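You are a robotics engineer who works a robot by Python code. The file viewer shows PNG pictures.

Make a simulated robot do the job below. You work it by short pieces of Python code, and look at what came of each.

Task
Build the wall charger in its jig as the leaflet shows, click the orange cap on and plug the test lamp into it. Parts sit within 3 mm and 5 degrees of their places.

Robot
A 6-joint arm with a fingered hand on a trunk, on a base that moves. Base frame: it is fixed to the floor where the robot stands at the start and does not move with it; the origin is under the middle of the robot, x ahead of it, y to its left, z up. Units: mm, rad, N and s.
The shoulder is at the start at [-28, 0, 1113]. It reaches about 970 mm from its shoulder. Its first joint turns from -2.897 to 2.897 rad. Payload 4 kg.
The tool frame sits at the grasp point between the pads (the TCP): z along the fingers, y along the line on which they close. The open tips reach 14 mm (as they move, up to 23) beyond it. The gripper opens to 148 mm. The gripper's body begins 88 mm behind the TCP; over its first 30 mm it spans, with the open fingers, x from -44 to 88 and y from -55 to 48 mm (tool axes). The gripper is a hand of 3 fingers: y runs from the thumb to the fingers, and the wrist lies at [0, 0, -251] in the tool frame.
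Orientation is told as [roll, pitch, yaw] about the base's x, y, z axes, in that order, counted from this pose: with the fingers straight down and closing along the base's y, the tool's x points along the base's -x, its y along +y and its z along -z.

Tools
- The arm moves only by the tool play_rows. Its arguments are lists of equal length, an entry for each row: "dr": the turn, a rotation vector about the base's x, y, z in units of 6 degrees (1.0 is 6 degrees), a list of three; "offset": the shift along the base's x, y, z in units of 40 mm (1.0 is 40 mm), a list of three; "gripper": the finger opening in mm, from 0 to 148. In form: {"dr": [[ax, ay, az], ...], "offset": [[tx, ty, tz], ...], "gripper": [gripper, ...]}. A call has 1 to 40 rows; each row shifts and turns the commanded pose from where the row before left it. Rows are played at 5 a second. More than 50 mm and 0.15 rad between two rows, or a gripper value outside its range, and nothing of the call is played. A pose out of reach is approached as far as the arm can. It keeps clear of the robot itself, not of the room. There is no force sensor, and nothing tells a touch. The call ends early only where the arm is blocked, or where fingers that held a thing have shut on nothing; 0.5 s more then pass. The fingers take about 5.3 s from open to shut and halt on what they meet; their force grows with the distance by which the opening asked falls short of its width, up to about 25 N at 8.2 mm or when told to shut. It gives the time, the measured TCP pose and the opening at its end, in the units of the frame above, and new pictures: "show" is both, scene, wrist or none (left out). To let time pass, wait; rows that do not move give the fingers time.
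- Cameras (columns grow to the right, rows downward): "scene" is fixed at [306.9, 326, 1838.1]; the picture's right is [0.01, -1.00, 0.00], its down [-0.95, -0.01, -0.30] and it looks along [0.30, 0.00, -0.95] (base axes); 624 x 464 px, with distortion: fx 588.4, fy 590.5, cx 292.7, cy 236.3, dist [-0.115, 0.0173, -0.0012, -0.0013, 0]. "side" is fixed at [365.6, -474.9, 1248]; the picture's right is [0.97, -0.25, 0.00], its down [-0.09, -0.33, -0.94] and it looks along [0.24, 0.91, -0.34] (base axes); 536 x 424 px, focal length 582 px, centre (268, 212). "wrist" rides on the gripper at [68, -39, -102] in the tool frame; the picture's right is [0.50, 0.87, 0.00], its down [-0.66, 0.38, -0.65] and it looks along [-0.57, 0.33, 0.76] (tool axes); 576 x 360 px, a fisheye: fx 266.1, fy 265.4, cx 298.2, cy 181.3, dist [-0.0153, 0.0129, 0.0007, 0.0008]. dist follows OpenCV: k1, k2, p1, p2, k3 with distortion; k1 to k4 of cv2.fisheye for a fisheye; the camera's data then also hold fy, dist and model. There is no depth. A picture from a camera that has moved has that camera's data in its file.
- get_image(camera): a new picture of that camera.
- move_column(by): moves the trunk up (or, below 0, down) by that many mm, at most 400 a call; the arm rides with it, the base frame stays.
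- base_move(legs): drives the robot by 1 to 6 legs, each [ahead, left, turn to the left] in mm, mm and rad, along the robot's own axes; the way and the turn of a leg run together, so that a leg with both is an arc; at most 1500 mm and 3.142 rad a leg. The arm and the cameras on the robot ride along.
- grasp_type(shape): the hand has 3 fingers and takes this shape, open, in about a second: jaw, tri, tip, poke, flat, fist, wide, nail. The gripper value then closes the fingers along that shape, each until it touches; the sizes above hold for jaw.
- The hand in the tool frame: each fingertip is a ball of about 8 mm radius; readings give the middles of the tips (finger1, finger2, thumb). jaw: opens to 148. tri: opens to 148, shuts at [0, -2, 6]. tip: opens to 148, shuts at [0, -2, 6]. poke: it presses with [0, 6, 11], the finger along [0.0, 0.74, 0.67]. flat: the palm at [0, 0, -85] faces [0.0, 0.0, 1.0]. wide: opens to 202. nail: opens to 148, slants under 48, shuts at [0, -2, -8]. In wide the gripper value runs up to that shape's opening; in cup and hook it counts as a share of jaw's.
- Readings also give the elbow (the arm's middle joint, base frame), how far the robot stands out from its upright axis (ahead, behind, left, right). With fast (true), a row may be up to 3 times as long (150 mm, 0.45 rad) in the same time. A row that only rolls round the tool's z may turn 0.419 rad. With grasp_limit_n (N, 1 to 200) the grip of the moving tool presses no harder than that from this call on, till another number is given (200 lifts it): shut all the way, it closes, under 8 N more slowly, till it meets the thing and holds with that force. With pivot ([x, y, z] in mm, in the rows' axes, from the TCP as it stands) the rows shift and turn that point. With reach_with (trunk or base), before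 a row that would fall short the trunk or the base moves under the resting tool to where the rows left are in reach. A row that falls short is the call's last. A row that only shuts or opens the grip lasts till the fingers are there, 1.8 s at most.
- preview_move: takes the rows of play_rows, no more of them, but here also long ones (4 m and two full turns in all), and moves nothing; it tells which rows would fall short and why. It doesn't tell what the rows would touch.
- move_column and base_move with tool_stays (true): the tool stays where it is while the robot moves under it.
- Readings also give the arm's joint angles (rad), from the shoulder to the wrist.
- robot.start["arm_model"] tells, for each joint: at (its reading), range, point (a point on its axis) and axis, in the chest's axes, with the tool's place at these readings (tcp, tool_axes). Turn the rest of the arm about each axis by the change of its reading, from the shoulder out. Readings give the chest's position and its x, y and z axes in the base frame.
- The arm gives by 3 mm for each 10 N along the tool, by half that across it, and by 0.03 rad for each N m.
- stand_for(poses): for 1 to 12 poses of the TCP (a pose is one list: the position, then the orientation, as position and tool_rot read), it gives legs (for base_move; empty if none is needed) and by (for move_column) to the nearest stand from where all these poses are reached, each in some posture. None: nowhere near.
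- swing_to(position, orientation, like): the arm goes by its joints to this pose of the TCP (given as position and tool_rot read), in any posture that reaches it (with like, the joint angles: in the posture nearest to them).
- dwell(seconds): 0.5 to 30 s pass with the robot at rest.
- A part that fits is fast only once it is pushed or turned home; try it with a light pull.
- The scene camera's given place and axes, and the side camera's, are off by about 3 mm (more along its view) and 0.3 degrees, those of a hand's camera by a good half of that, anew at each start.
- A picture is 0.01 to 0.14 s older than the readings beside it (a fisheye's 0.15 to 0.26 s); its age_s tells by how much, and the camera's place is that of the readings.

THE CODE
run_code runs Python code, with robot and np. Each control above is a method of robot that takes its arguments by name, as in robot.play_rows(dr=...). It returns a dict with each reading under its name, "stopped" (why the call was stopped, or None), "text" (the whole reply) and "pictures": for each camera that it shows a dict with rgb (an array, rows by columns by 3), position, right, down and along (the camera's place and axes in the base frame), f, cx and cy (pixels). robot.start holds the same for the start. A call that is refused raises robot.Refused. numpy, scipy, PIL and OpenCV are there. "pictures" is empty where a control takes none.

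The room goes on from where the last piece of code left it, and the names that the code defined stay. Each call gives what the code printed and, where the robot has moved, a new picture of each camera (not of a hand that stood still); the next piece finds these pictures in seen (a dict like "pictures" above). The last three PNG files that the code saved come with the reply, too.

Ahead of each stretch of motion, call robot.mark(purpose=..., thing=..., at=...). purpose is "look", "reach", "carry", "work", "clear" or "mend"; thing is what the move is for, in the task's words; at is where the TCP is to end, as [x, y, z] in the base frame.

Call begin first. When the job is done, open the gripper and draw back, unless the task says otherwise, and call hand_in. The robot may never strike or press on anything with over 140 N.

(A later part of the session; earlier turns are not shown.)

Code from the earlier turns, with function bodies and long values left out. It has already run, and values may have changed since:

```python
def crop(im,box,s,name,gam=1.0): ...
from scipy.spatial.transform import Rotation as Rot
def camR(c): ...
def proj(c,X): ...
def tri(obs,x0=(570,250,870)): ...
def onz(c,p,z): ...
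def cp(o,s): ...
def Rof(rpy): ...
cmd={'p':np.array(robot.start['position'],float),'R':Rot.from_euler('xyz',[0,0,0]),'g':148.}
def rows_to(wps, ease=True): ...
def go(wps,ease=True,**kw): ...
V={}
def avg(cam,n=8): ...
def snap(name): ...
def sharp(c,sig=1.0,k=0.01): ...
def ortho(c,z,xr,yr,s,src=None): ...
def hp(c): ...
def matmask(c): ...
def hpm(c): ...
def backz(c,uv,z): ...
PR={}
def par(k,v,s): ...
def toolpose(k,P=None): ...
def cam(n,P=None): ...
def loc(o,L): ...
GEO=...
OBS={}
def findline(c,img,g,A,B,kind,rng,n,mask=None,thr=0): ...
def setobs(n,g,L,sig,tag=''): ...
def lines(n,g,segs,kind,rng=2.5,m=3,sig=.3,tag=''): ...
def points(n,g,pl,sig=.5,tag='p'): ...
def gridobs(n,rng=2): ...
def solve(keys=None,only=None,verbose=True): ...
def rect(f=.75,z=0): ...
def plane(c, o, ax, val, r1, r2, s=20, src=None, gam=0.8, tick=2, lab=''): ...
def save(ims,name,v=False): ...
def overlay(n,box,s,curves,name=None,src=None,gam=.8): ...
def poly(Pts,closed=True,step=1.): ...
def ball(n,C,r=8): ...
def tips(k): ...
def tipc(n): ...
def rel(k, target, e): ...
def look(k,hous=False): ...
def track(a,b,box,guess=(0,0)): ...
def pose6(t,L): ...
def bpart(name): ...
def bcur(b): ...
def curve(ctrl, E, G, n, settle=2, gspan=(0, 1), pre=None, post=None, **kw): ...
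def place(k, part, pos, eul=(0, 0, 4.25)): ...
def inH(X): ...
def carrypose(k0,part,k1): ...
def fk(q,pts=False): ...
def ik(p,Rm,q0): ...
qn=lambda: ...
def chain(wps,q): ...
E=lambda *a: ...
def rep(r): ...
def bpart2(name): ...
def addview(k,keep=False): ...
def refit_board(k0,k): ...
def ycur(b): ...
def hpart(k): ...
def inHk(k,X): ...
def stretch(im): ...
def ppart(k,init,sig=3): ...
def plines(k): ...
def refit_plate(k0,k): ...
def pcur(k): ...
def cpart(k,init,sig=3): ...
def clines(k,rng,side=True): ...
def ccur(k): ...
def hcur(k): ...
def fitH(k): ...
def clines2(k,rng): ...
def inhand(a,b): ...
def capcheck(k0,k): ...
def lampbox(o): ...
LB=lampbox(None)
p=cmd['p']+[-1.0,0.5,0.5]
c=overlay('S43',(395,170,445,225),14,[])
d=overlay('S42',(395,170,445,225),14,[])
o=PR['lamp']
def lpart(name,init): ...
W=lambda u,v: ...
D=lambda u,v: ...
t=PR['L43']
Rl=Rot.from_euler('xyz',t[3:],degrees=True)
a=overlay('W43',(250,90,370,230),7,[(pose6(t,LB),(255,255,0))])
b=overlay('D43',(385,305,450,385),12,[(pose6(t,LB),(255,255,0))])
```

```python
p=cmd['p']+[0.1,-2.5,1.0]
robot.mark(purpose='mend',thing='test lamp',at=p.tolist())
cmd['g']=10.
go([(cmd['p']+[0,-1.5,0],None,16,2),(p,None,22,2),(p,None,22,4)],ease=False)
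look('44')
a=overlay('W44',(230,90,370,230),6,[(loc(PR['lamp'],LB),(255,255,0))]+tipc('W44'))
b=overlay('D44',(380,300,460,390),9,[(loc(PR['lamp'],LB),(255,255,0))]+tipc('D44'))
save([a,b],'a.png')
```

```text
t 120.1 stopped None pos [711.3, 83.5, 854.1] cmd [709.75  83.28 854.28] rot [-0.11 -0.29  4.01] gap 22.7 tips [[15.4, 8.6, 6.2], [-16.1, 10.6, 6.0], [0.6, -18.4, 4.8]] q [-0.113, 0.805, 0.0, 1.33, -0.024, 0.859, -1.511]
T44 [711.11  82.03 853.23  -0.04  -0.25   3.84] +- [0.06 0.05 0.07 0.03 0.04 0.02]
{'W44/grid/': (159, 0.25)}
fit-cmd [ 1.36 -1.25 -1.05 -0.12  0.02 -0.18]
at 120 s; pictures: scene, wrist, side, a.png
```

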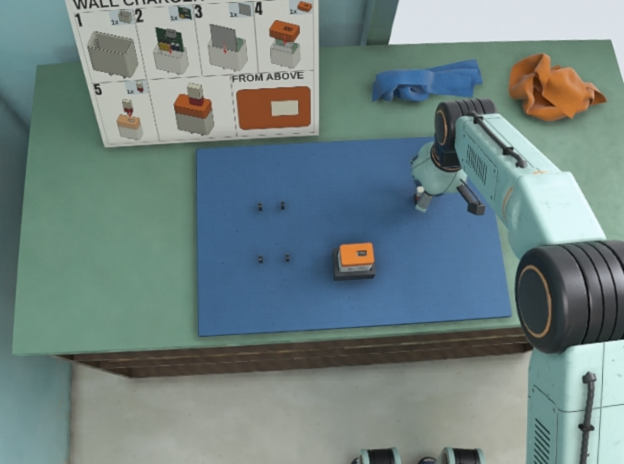

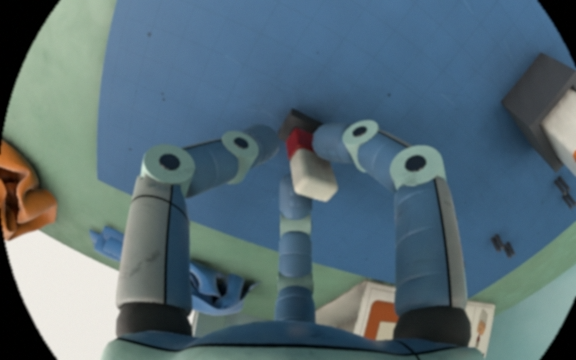

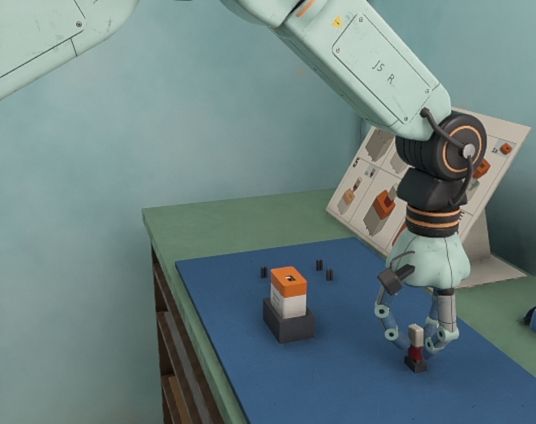

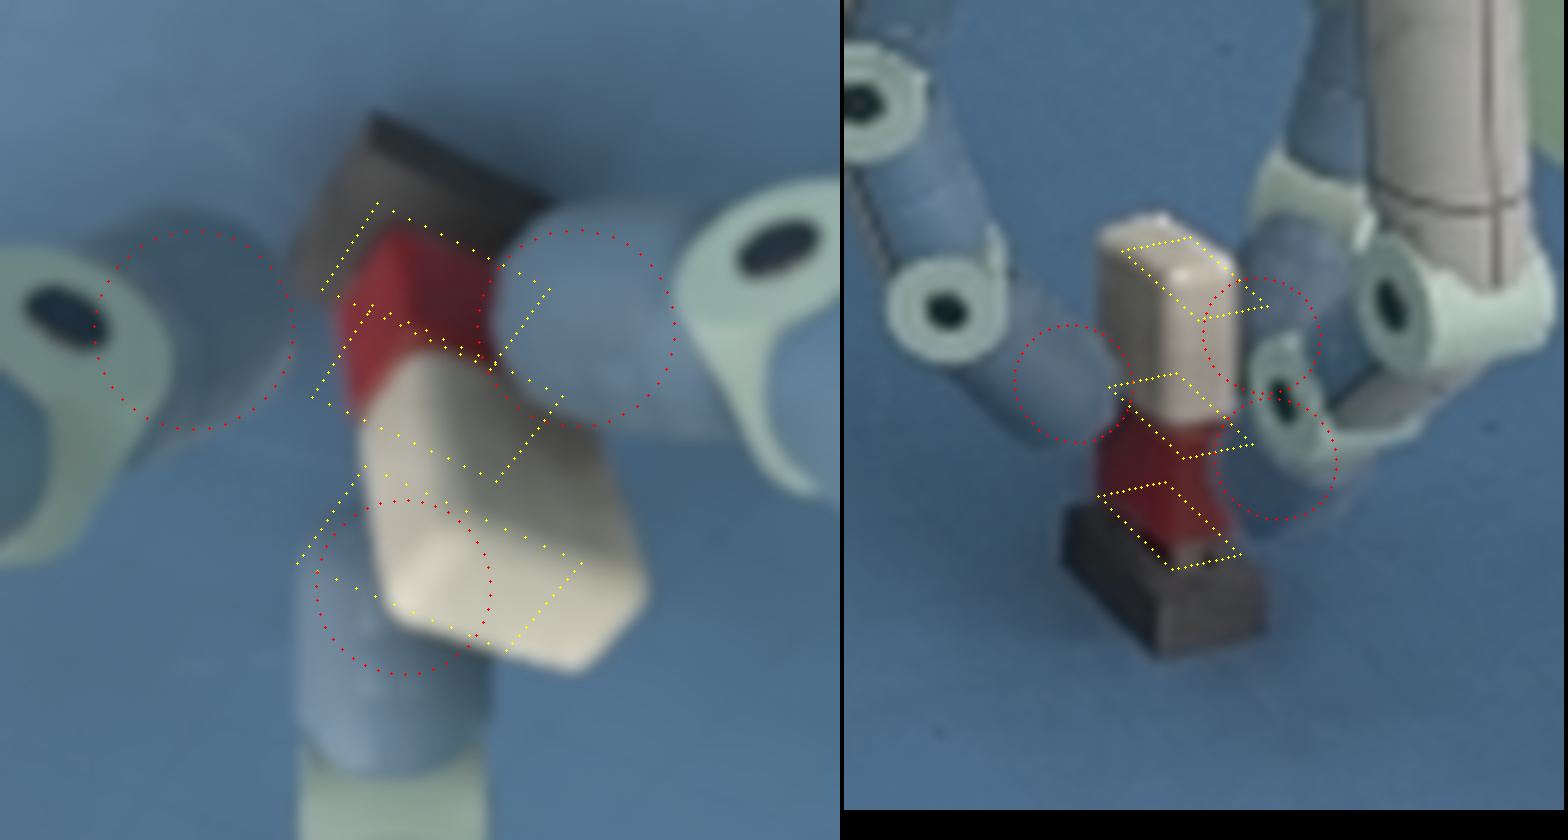

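```python
par('ld',[5.5,9.5,2,-22,-40],[.5,.5,.4,1,1])
def lloc(P,U):
    U=np.atleast_2d(U);hx,hy,r,zw,zb=P['ld']
    return np.c_[U[:,0]*(hx-r)+U[:,2]*r,U[:,1]*(hy-r)+U[:,3]*r,U[:,4]*r+U[:,5]*zw+U[:,6]*zb]
def lpart(name,init,s=[5,5,5,15,15,15]):
    par(name,init,s);GEO[name]=lambda P,U,name=name:pose6(P[name],lloc(P,U))
def lsegs(n,name):
    t=PR[name];Rl=Rot.from_euler('xyz',t[3:],degrees=True);d=Rl.inv().apply(t[:3]-cam(n)['position']);d/=np.linalg.norm(d)
    h=d[:2]/np.hypot(*d[:2]);S={}
    for nm,nn in(('L',np.array([h[1],-h[0]])),('R',np.array([-h[1],h[0]]))):
        s=np.sign(nn);b=[*s,*nn]
        S['w'+nm]=(b+[0,.15,0],b+[0,.9,0]);S['u'+nm]=(b+[0,.13,0],b+[0,.5,0]);S['r'+nm]=(b+[0,.85,.15],b+[0,.15,.85])
    # far top edges
    nx=np.array([-d[2],d[0]]);nx/=np.hypot(*nx);ny=np.array([-d[2],d[1]]);ny/=np.hypot(*ny)
    S['tx']=([1,-.9,nx[0],0,nx[1]-1,0,0],[1,.9,nx[0],0,nx[1]-1,0,0]);S['ty']=([-.8,1,0,ny[0],ny[1]-1,0,0],[.8,1,0,ny[0],ny[1]-1,0,0])
    S['mx']=([-1,-.9,-1,0,0,1,0],[-1,.8,-1,0,0,1,0]);S['mxh']=([-1,-.9,-1,0,0,1,0],[-1,-.3,-1,0,0,1,0]);S['my']=([-.8,-1,0,-1,0,1,0],[.8,-1,0,-1,0,1,0])
    S['bx']=([-1,-.9,-1,0,0,0,1],[-1,.8,-1,0,0,0,1]);S['bxh']=([-1,-.9,-1,0,0,0,1],[-1,-.1,-1,0,0,0,1]);S['by']=([-.8,-1,0,-1,0,0,1],[.8,-1,0,-1,0,0,1])
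    return S
def llines(n,name,keys,rng):
    S=lsegs(n,name);lines(n,name,[S[k] for k in keys.split()],'e',rng,2)
lpart('L42',[o[0],o[1],o[3],0,0,4.25],[2,2,2,.2,.2,3]);lpart('L44',PR['L43'])
for k in list(OBS):
    if k[1]=='L43': del OBS[k]
for rng in(2.5,1.5,1.5):
    for n in('W41','W42'): llines(n,'L42','wL wR rL tx ty mx my',rng)
    llines('D42','L42','wL uR tx ty mx my',rng);llines('D41','L42','wL wR rR tx ty mx my',rng)
    llines('W44','L44','wL uR tx ty mxh my',rng);llines('D44','L44','uL wR tx ty mxh my',rng)
    solve(['ld','L42','L44'],lambda k:k[1] in('L42','L44'),verbose=rng==1.5)
t=PR['L44'];Rl=Rot.from_euler('xyz',t[3:],degrees=True)
print('tcp in lamp',Rl.inv().apply(PR['T44'][:3]-t[:3]))
print('bottom corners',pose6(t,[(0,-9.5,-40),(0,9.5,-40),(0,-6,-52),(0,6,-52),(0,0,-22)]))
def lcurves(n,name): return [(GEO[name](PR,np.linspace(A,B,8)),(255,255,0)) for A,B in lsegs(n,name).values()]
a=overlay('W44',(250,90,370,230),7,lcurves('W44','L44'))
b=overlay('D44',(385,305,450,385),12,lcurves('D44','L44'))
save([a,b],'a.png')
```

```text
ld [  5.86   9.79   2.05 -22.67 -40.  ] +- [0.11 0.1  0.32 0.17 1.  ]
L42 [710.48  86.74 864.75  -0.08  -0.01   4.31] +- [0.14 0.12 0.2  0.18 0.19 0.83]
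L44 [709.82  93.82 864.93  -7.56  -1.06   4.18] +- [0.31 0.34 0.32 1.   1.07 1.23]
{'W41/L42/e': (12, 0.23), 'W42/L42/e': (13, 0.18), 'D42/L42/e': (12, 0.12), 'D41/L42/e': (14, 0.13), 'W44/L44/e': (12, 0.08), 'D44/L44/e': (12, 0.21)}
ld [  5.84   9.79   2.03 -22.68 -40.  ] +- [0.11 0.1  0.32 0.17 1.  ]
L42 [710.47  86.73 864.76  -0.08  -0.02   4.35] +- [0.13 0.12 0.2  0.18 0.19 0.82]
L44 [709.78  93.82 864.99  -7.72  -1.08   3.96] +- [0.32 0.34 0.32 1.01 1.07 1.22]
{'W41/L42/e': (12, 0.24), 'W42/L42/e': (13, 0.19), 'D42/L42/e': (12, 0.1), 'D41/L42/e': (14, 0.11), 'W44/L44/e': (12, 0.09), 'D44/L44/e': (12, 0.2)}
tcp in lamp [  0.29 -10.17 -13.25]
bottom corners [[711.52  79.12 826.63]
 [710.27  97.9  824.08]
 [711.62  80.99 814.27]
 [710.83  92.85 812.66]
 [710.39  90.9  843.19]]
at 120 s; pictures: a.png
```

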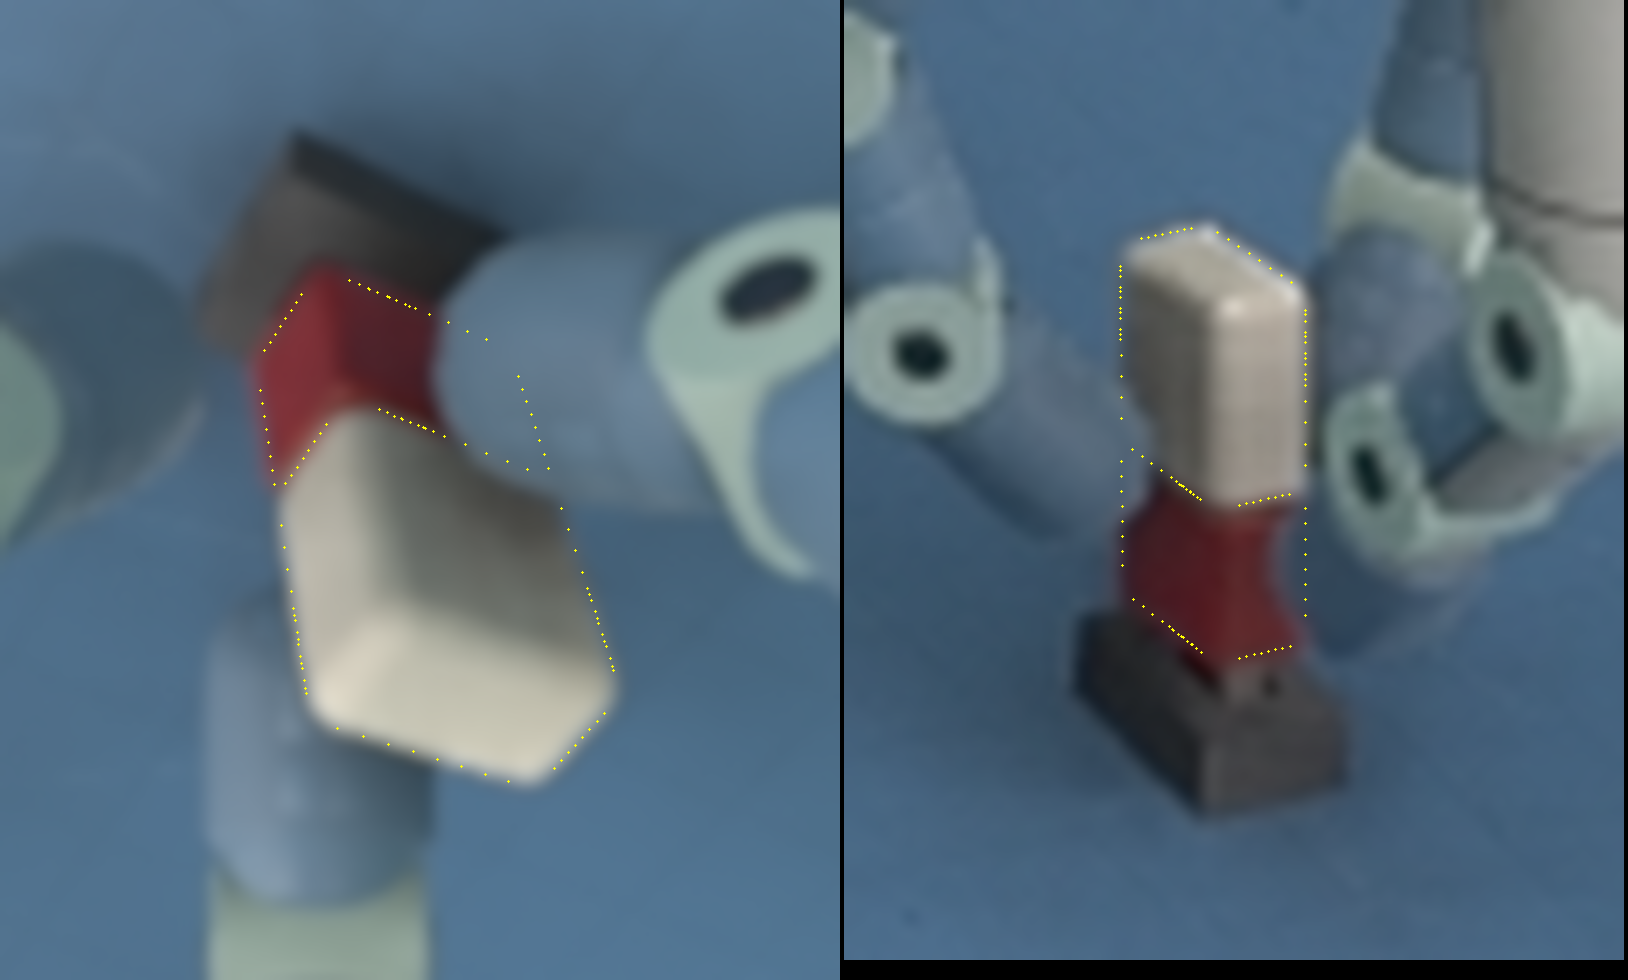

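```python
t=PR['L44'].copy();t[3:]=[-8,-.6,4.25]
tg=pose6(t,(0,-4.3,-11));p,e=rel('44',tg,t[3:]);print(tg,p,e)
robot.mark(purpose='mend',thing='test lamp',at=tg.tolist())
curve([p],e,None,4,settle=2)
look('45')
print('tcp in lamp',Rot.from_euler('xyz',t[3:],degrees=True).inv().apply(PR['T45'][:3]-t[:3]))
a=overlay('W45',(250,90,370,230),7,lcurves('W45','L44')+tipc('W45'))
b=overlay('D45',(385,305,450,385),12,lcurves('D45','L44'))
save([a,b],'a.png')
```

```text
[710.31  88.06 854.69] [708.95  89.31 855.74] [-7.88 -0.62  4.43]
t 121.4 stopped None pos [708.7, 88.7, 856.5] cmd [708.95  89.31 855.74] rot [-7.73 -0.63  4.3 ] gap 22.7 tips [[15.4, 8.6, 6.2], [-16.1, 10.6, 6.0], [0.6, -18.4, 4.8]] q [-0.176, 0.808, 0.0, 1.325, -0.208, 0.88, -1.337]
T45 [710.29  87.75 855.24  -7.63  -0.58   4.28] +- [0.06 0.05 0.07 0.03 0.04 0.02]
{'W45/grid/': (169, 0.23)}
fit-cmd [ 1.34 -1.56 -0.5   0.25  0.03 -0.15]
tcp in lamp [ -0.04  -4.68 -10.5 ]
at 121 s; pictures: scene, wrist, side, a.png
```

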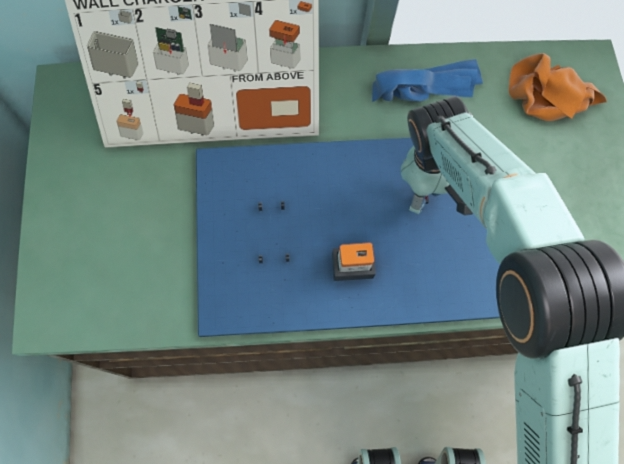

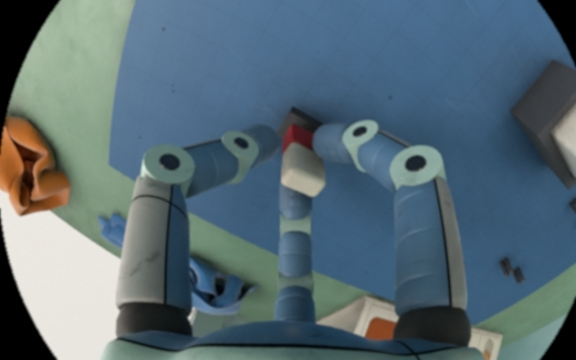

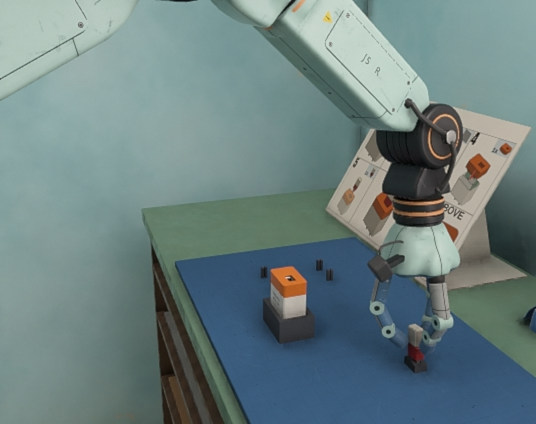

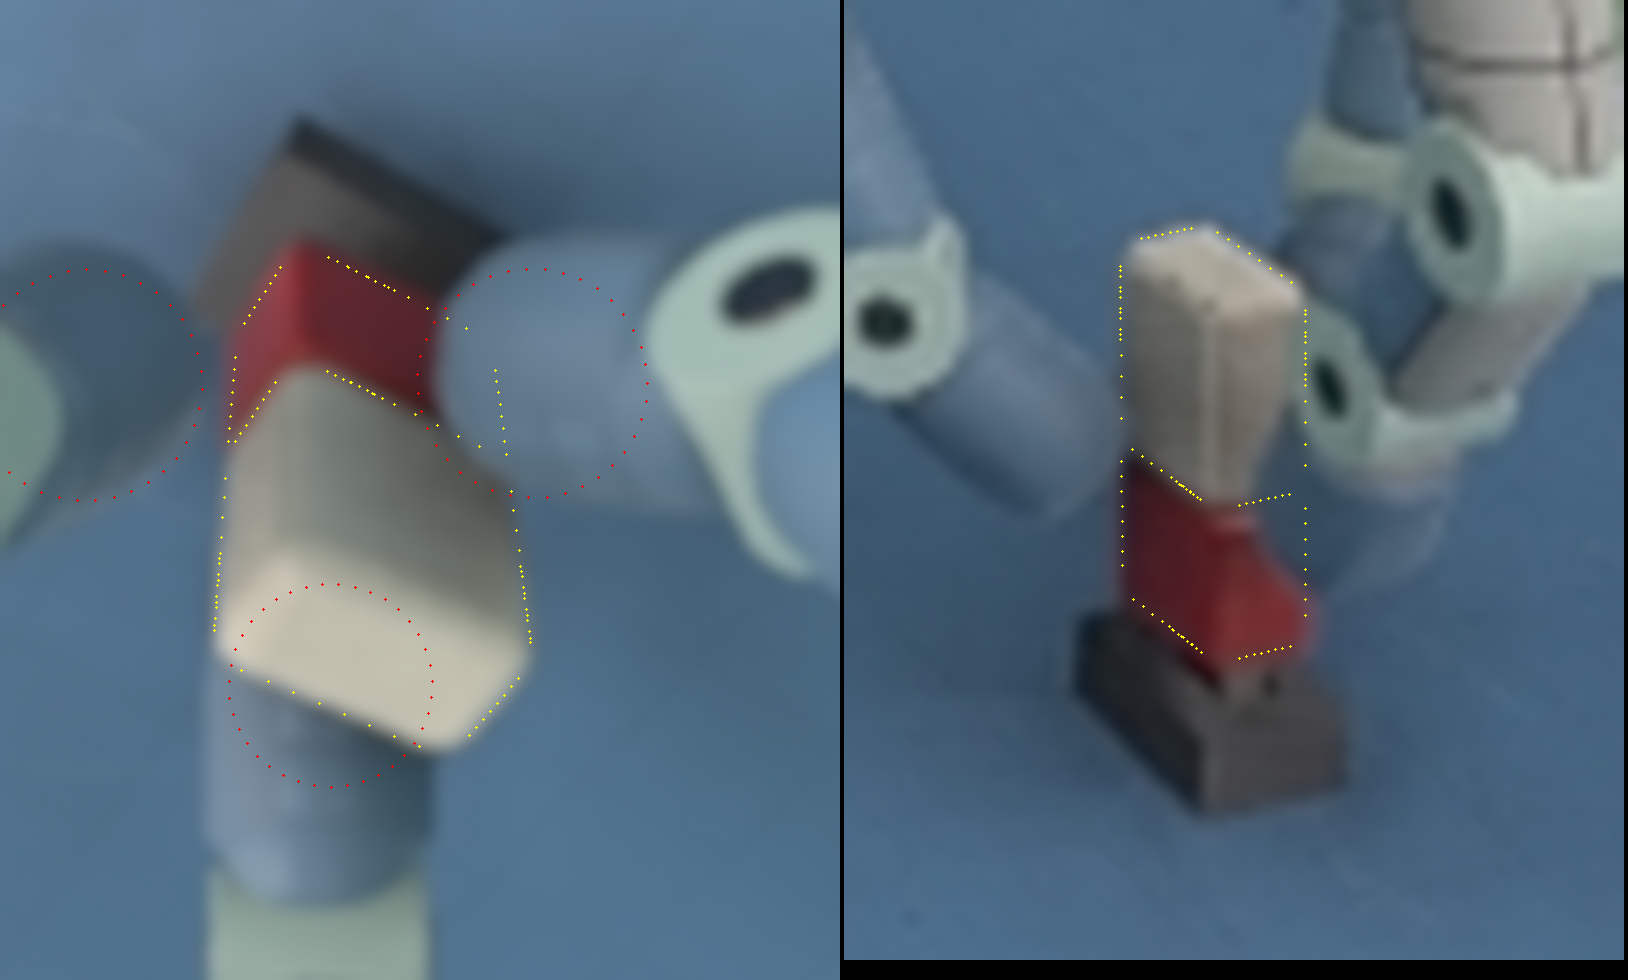

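```python
p=cmd['p'].copy()
go([(p,None,7,1),(p,None,7,4)],ease=False,grasp_limit_n=12)
look('46')
lpart('L46',PR['L44'],[2,2,2,3,3,3])
for rng in(2.5,1.5,1.5):
    llines('W46','L46','uL uR tx ty',rng);llines('D46','L46','uL tx ty',rng)
    solve(['L46'],lambda k:k[1]=='L46',verbose=rng==1.5)
t=PR['L46'];print('tips in lamp',Rot.from_euler('xyz',t[3:],degrees=True).inv().apply(tips('46')-t[:3]))
a=overlay('W46',(250,90,370,230),7,lcurves('W46','L44')+tipc('W46'))
b=overlay('D46',(385,305,450,385),12,lcurves('D46','L44'))
save([a,b],'a.png')
```

```text
t 123.2 stopped None pos [708.7, 88.7, 856.4] cmd [708.95  89.31 855.74] rot [-7.73 -0.63  4.3 ] gap 13.7 tips [[12.7, 6.6, 5.2], [-11.1, 4.5, 4.9], [-0.5, -11.8, 3.9]] q [-0.176, 0.808, 0.0, 1.326, -0.208, 0.88, -1.337]
T46 [710.26  87.65 855.25  -7.63  -0.57   4.28] +- [0.06 0.05 0.07 0.03 0.05 0.02]
{'W46/grid/': (175, 0.23)}
fit-cmd [ 1.31 -1.66 -0.49  0.24  0.05 -0.15]
L46 [708.74  92.74 866.3   -7.08  -1.86   5.21] +- [0.35 0.23 0.34 1.63 2.25 1.52]
{'W46/L46/e': (7, 0.23), 'D46/L46/e': (6, 0.34)}
L46 [708.68  92.72 866.4   -7.21  -1.72   4.97] +- [0.35 0.23 0.33 1.64 2.24 1.51]
{'W46/L46/e': (7, 0.23), 'D46/L46/e': (6, 0.3)}
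tips in lamp [[-11.95   2.94 -16.71]
 [ 11.83   0.62 -16.91]
 [  1.11 -15.57 -15.55]]
at 123 s; pictures: scene, wrist, side, a.png
```

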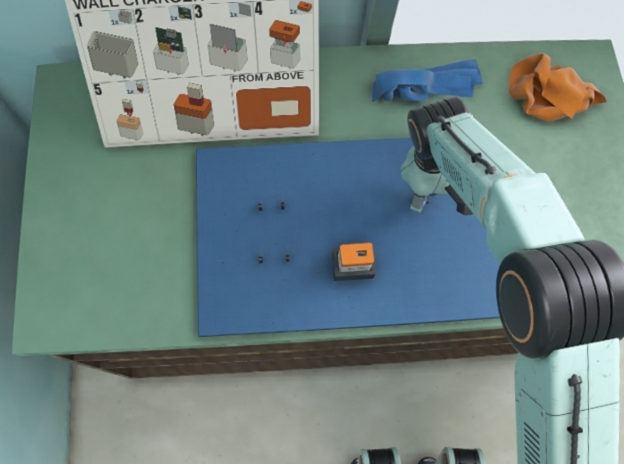

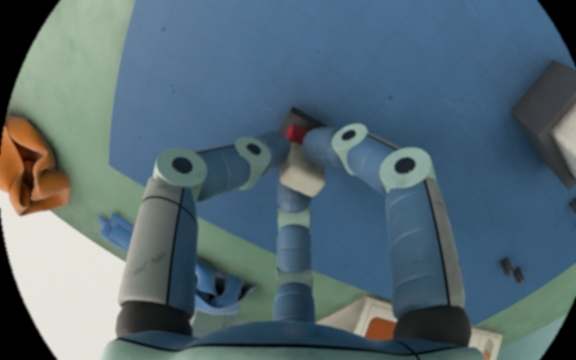

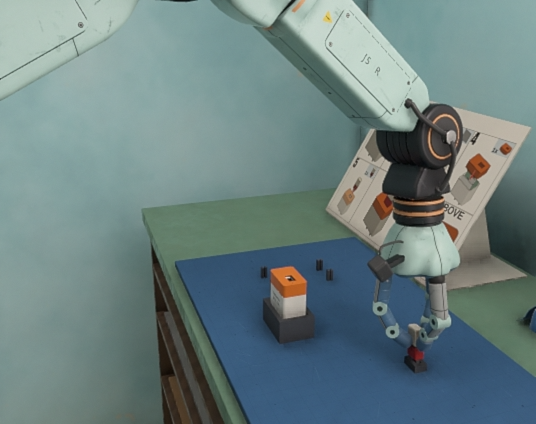

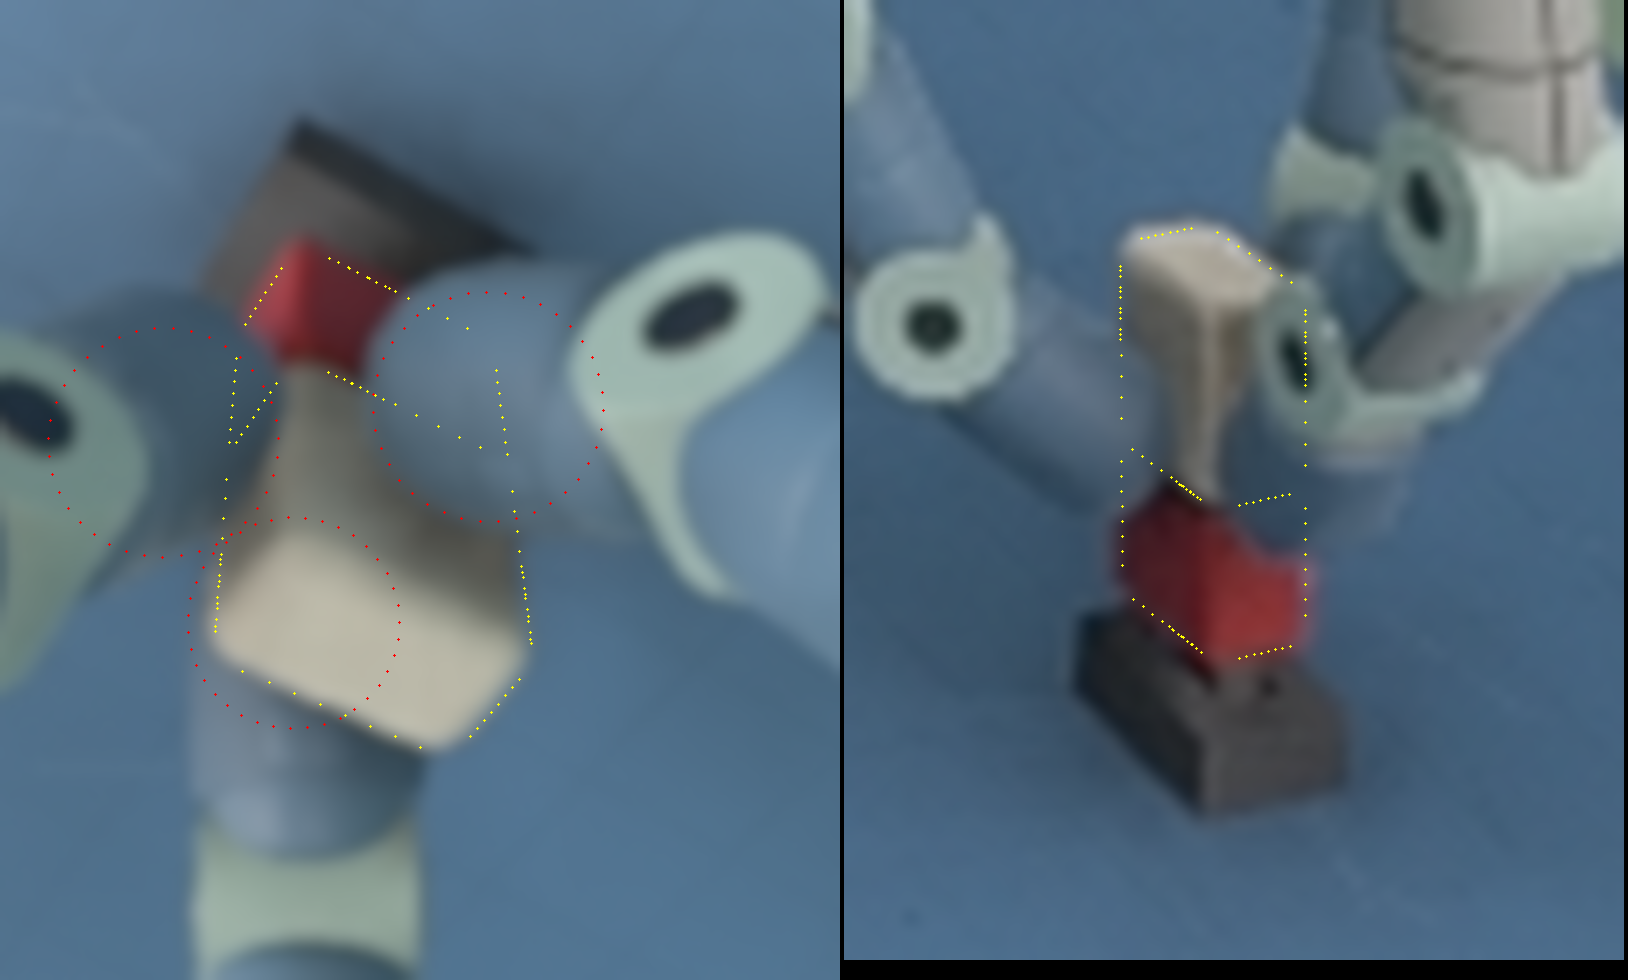

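```python
p1,e=rel('46',(711.0,82.5,858),(0,0,4.25));p2=p1+[0,0,20]
robot.mark(purpose='carry',thing='test lamp',at=[580.5,206.3,945.])
go([(p1,e,None,4),(p1+[0,0,5],None,None,1),(p2,None,None,2),(p2,None,None,2)],ease=False)
look('47')
lpart('L47',carrypose('46','L46','47'),[2,2,2,3,3,3])
a=overlay('W47',(250,90,370,230),7,lcurves('W47','L47'))
b=overlay('D47',(385,295,450,375),12,lcurves('D47','L47'))
save([a,b],'a.png')
```

```text
t 125.1 stopped None pos [710.8, 84.6, 879.1] cmd [709.69  84.16 878.49] rot [-0.29 -0.17  4.24] gap 14.0 tips [[12.7, 6.6, 5.2], [-11.2, 5.5, 5.0], [0.0, -11.0, 4.4]] q [-0.117, 0.764, 0.0, 1.325, -0.028, 0.906, -1.511]
T47 [711.09  83.13 879.24  -0.3   -0.22   4.23] +- [0.09 0.06 0.09 0.04 0.05 0.02]
{'W47/grid/': (165, 0.22)}
fit-cmd [ 1.4  -1.02  0.75 -0.06 -0.17 -0.17]
at 125 s; pictures: scene, wrist, side, a.png
```

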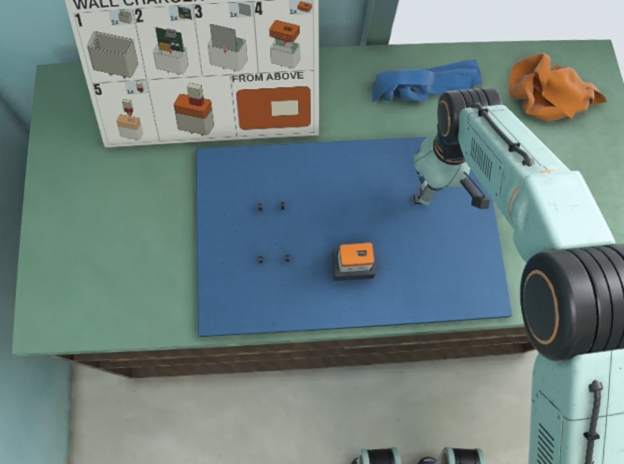

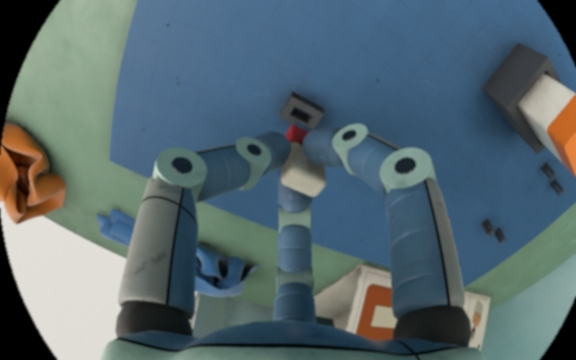

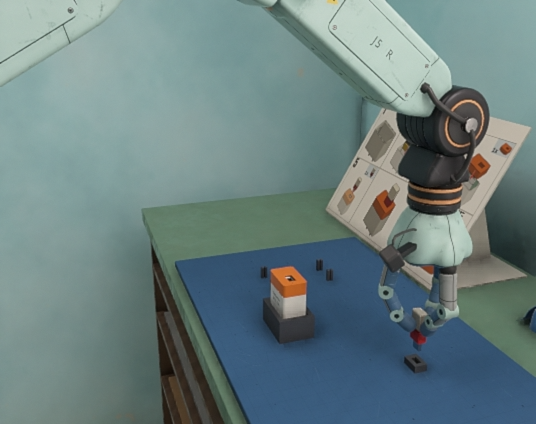

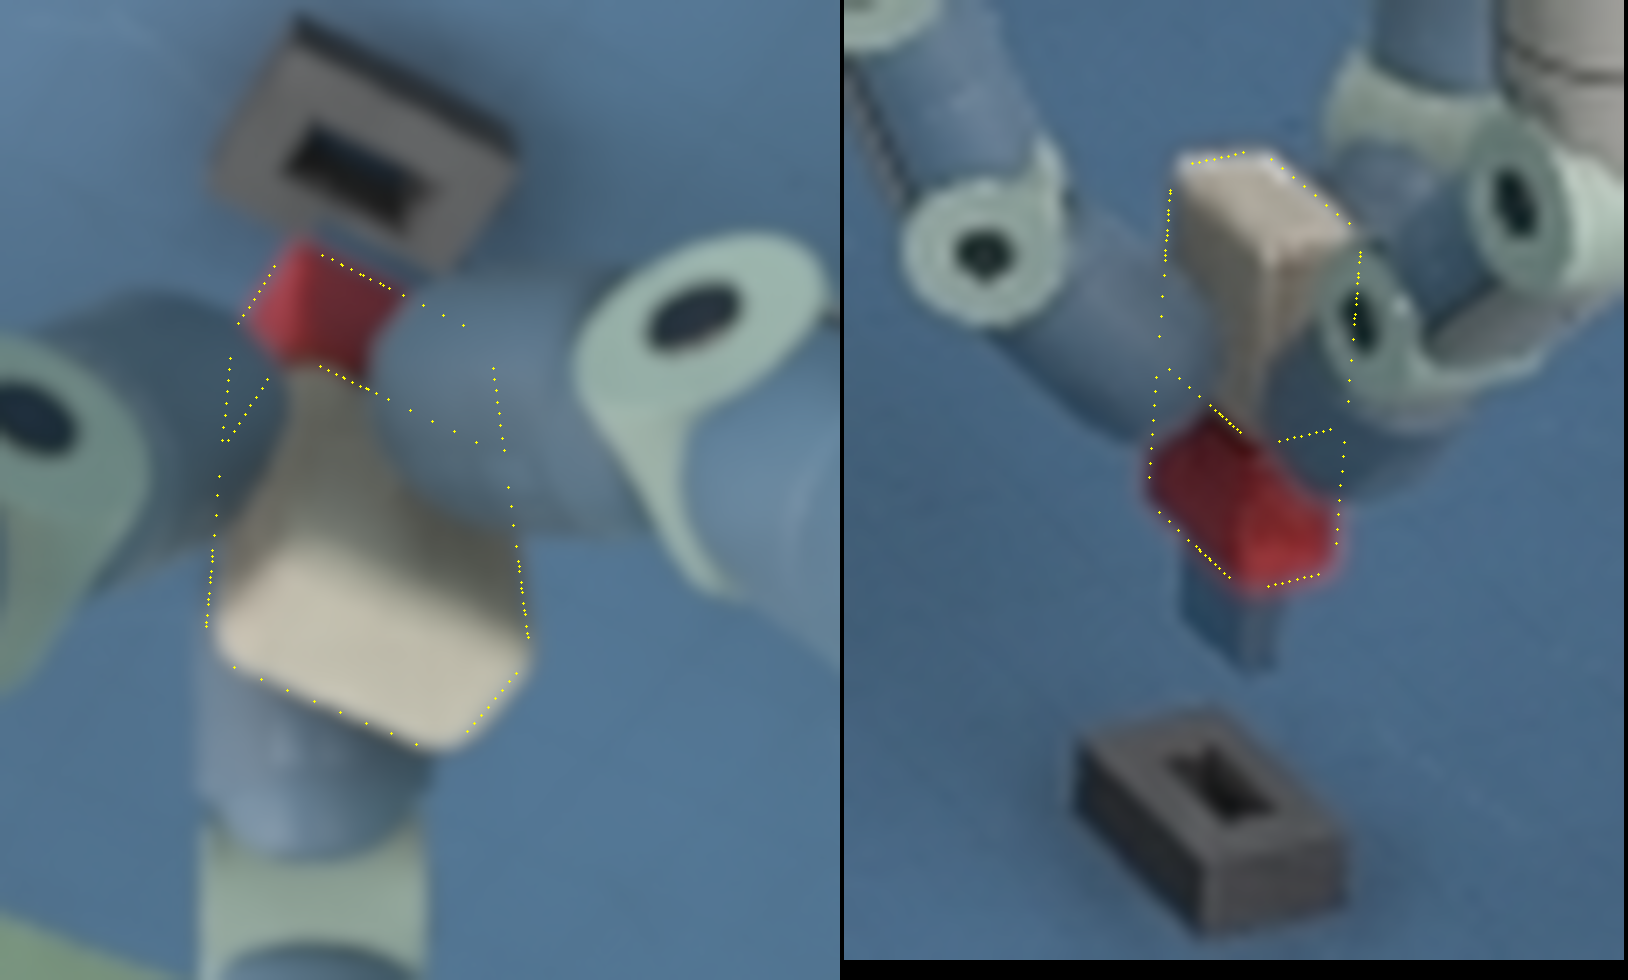

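```python
print(PR['hous'],{k:PR[k] for k in PR if k[0] in 'HC'})
oc=np.array([579.9,218.4,4.25,892.8])
ims=[plane(cam(n),oc,'z',0,(-22,22),(-32,32),s=12,tick=4,lab=n) for n in('S47','D47','W40')]
save(ims,'a.png')
```

```text
[580.06 218.1    4.12 874.45  16.26  26.39] {'H17': array([580.24, 218.16,   4.06, 874.45]), 'H18': array([580.44, 217.75,   3.82, 874.46]), 'H26': array([579.75, 217.88,   4.4 , 874.41]), 'C31': array([600.49,  78.76, 834.57,   0.02,  -0.08,   4.27]), 'C32': array([599.55,  79.95, 835.46,  -1.06,  -0.14,   4.4 ]), 'C33': array([599.47,  80.87, 850.7 ,  -1.11,  -0.17,   4.39]), 'C34': array([579.09, 218.17, 912.27,   0.83,  -0.11,   3.94]), 'H34': array([579.44, 217.84,   4.51, 874.33]), 'C35': array([579.9 , 217.65, 901.88,   0.71,  -0.21,   4.12]), 'C36': array([579.48, 217.46, 894.96,   0.89,  -0.12,   4.58]), 'C37': array([580.02, 217.81, 892.91,   0.7 ,  -0.56,   5.27]), 'C38': array([580.19, 218.01, 892.64,   1.08,  -0.55,   5.49]), 'C39': array([580.26, 218.57, 896.07,   0.99,  -0.2 ,   5.45]), 'C40': array([579.9 , 218.44, 892.77,   1.18,  -0.42,   5.88])}
at 125 s; pictures: a.png
```

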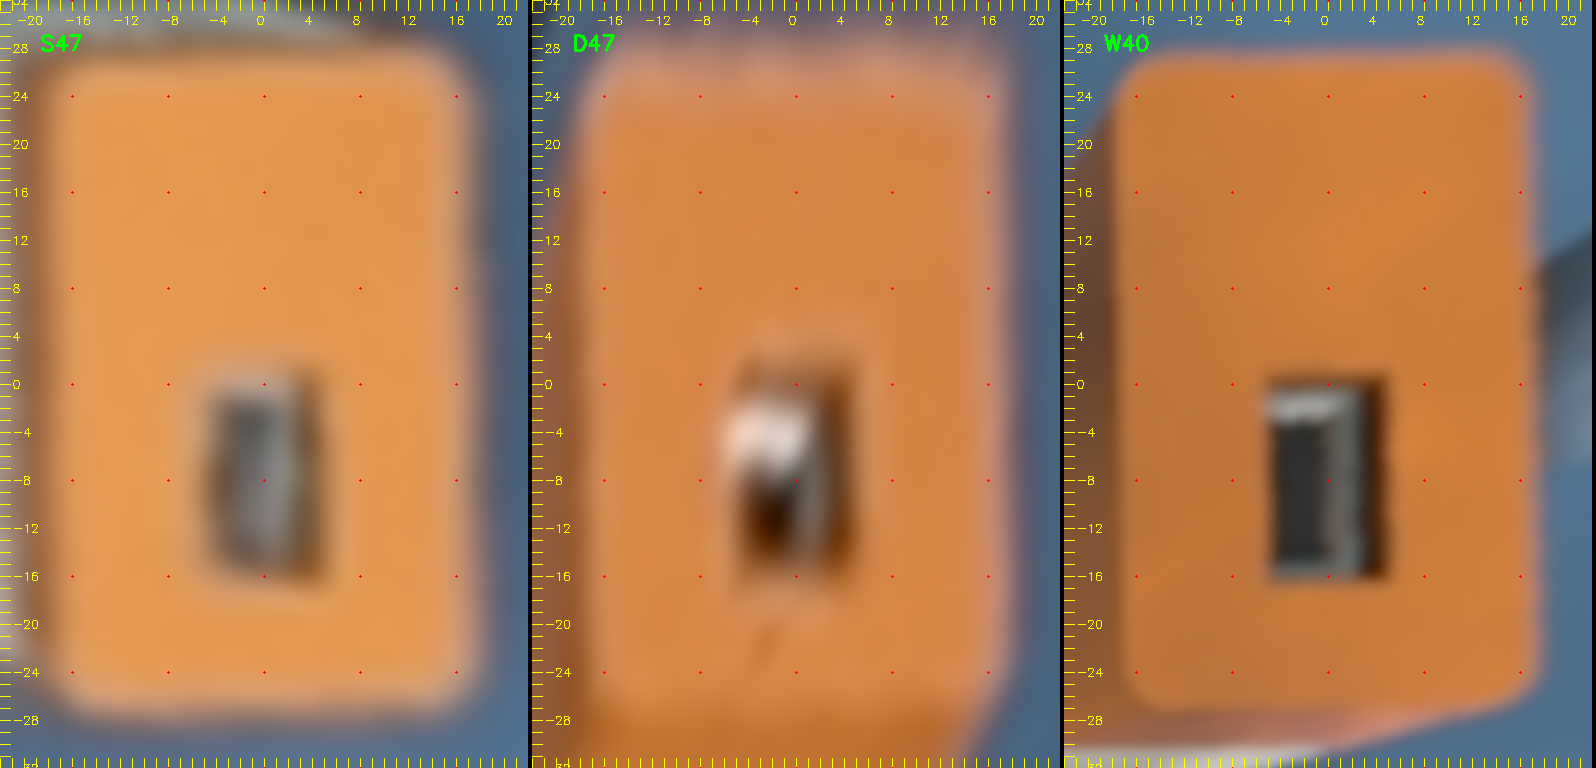

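```python
sock=loc(oc,(-.3,-7.9,0))[0];print(sock)
lpart('L47',np.r_[PR['L47'][:3],0,-.6,4.5],[2,2,2,1,1,1.5])
for rng in(2.5,1.5,1.5):
    llines('W45','L44','wL uR tx ty mxh my bxh by',rng)
    llines('W47','L47','uR tx ty bxh by',rng);llines('D47','L47','tx ty bx by',rng)
    solve(['ld','L42','L44','L47'],lambda k:k[1] in('L42','L44','L47'),verbose=rng==1.5)
t=PR['L47'];tip=pose6(t,(0,0,-53.5));print(tip,tip-PR['T47'][:3])
tg=sock+[0,0,11]-(tip-PR['T47'][:3]);off=PR['T34']-np.r_[V['34']['cmd']];print(tg,off,PR['T35']-np.r_[V['35']['cmd']])
p=tg-off[:3]*[1,1,0];c0=cmd['p']
ctrl=[c0+[0,0,75],np.r_[p[:2]+[25,-25],p[2]+25],p]
P=curve(ctrl,(0,0,4.7),None,14,preview=True);print(P)
```

```text
[580.19 210.5  892.8 ]
ld [  5.81   9.79   1.98 -22.57 -40.71] +- [0.11 0.09 0.31 0.14 0.34]
L42 [710.45  86.71 864.74  -0.1    0.03   4.33] +- [0.13 0.12 0.19 0.18 0.19 0.81]
L44 [709.97  94.02 864.82  -8.51  -0.05   3.84] +- [0.2  0.16 0.24 0.38 0.56 0.86]
L47 [709.23  86.99 891.47   0.03  -1.84   4.39] +- [0.31 0.29 0.35 0.41 0.5  1.05]
{'W41/L42/e': (12, 0.25), 'W42/L42/e': (13, 0.18), 'D42/L42/e': (12, 0.1), 'D41/L42/e': (14, 0.12), 'W44/L44/e': (12, 0.1), 'D44/L44/e': (12, 0.22), 'W45/L44/e': (16, 0.22), 'W47/L47/e': (10, 0.13), 'D47/L47/e': (8, 0.23)}
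ld [  5.81   9.79   1.99 -22.55 -40.63] +- [0.11 0.09 0.31 0.14 0.34]
L42 [710.45  86.71 864.74  -0.1    0.04   4.33] +- [0.13 0.12 0.19 0.18 0.19 0.81]
L44 [709.99  94.02 864.82  -8.53   0.06   3.84] +- [0.2  0.17 0.24 0.38 0.56 0.86]
L47 [709.26  87.03 891.42   0.    -1.78   4.45] +- [0.31 0.29 0.35 0.41 0.5  1.04]
{'W41/L42/e': (12, 0.26), 'W42/L42/e': (13, 0.18), 'D42/L42/e': (12, 0.1), 'D41/L42/e': (14, 0.12), 'W44/L44/e': (12, 0.1), 'D44/L44/e': (12, 0.22), 'W45/L44/e': (16, 0.22), 'W47/L47/e': (10, 0.11), 'D47/L47/e': (8, 0.22)}
[710.91  87.16 837.95] [ -0.18   4.03 -41.29]
[580.36 206.47 945.09] [-0.29 -0.48 -0.14  0.04 -0.    0.26] [ 0.1  -0.8   1.2   0.04  0.06 -0.13]
every row is in reach
fingertips at the last pose, as now bent (base frame): [[568.0, 212.0, 940.0], [591.0, 213.0, 940.0], [581.0, 196.0, 942.0]]
[[709.69  84.16 878.49]
 [709.62  84.22 881.73]
 [708.76  85.03 890.42]
 [705.64  87.97 902.64]
 [698.85  94.36 916.34]
 [687.7  104.87 929.61]
 [672.5  119.2  940.93]
 [654.55 136.18 949.29]
 [635.74 154.   954.25]
 [618.14 170.75 955.93]
 [603.41 184.83 954.92]
 [592.51 195.33 952.18]
 [585.5  202.15 948.86]
 [581.8  205.81 946.16]
 [580.65 206.95 945.09]]
at 125 s; pictures: scene, wrist, side
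```

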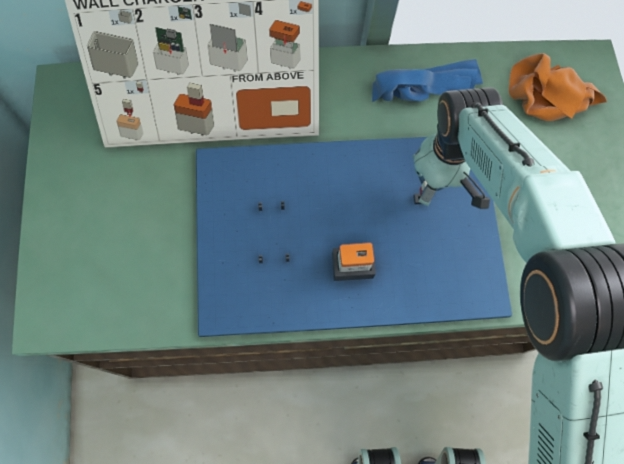

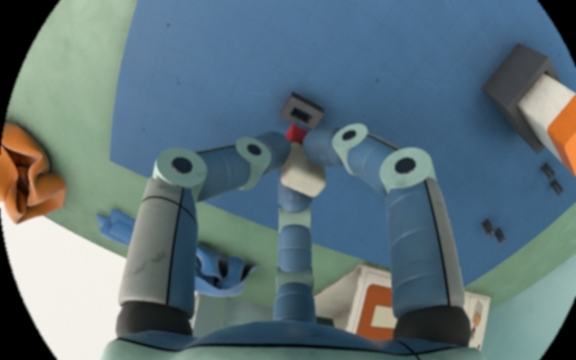

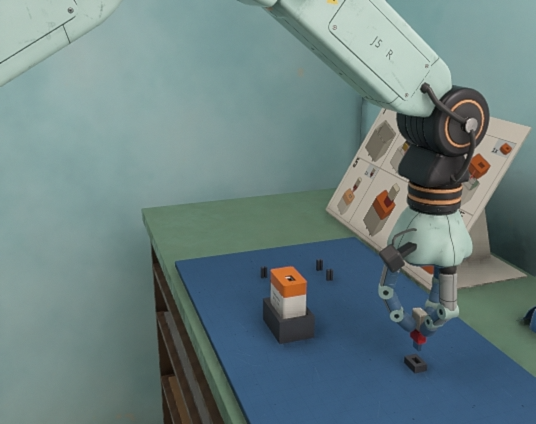

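```python
p=p+[1.15,0,0];ctrl=[c0+[0,0,75],np.r_[p[:2]+[25,-25],p[2]+25],p]
robot.mark(purpose='carry',thing='test lamp',at=p.tolist())
curve(ctrl,(0.1,1.4,4.6),None,14,settle=3)
look('48')
lpart('L48',carrypose('47','L47','48'),[1,1,1,1,1,1]);print(PR['L48'])
def plugbox(hx=2.25,hy=6,z0=-40.6,z1=-53):
    c=[(-hx,-hy),(hx,-hy),(hx,hy),(-hx,hy),(-hx,-hy)]
    return np.vstack([np.linspace((*c[i],z1),(*c[i+1],z1),8) for i in range(4)]+[np.linspace((*c[i],z0),(*c[i],z1),8) for i in(0,1,3)])
PB=plugbox()
a=overlay('W48',(260,85,340,165),10,lcurves('W48','L48')+[(pose6(PR['L48'],PB),(0,255,0))])
b=overlay('D48',(268,235,312,290),15,lcurves('D48','L48')+[(pose6(PR['L48'],PB),(0,255,0))])
save([a,b],'a.png')
```

```text
t 128.7 stopped None pos [582.5, 205.8, 945.9] cmd [581.8  206.95 945.09] rot [0.29 1.49 4.76] gap 14.0 tips [[11.6, 7.4, 4.3], [-11.2, 5.5, 5.0], [0.0, -11.0, 4.4]] q [-0.382, 0.468, 0.0, 1.703, -0.054, 0.86, -1.237]
T48 [582.6  205.56 945.79   0.24   1.52   4.63] +- [0.11 0.11 0.08 0.03 0.04 0.02]
{'W48/grid/': (210, 0.24)}
fit-cmd [ 0.8  -1.39  0.7   0.14  0.12  0.03]
[581.12 209.36 958.05   0.55  -0.04   4.83]
at 129 s; pictures: scene, wrist, side, a.png
```

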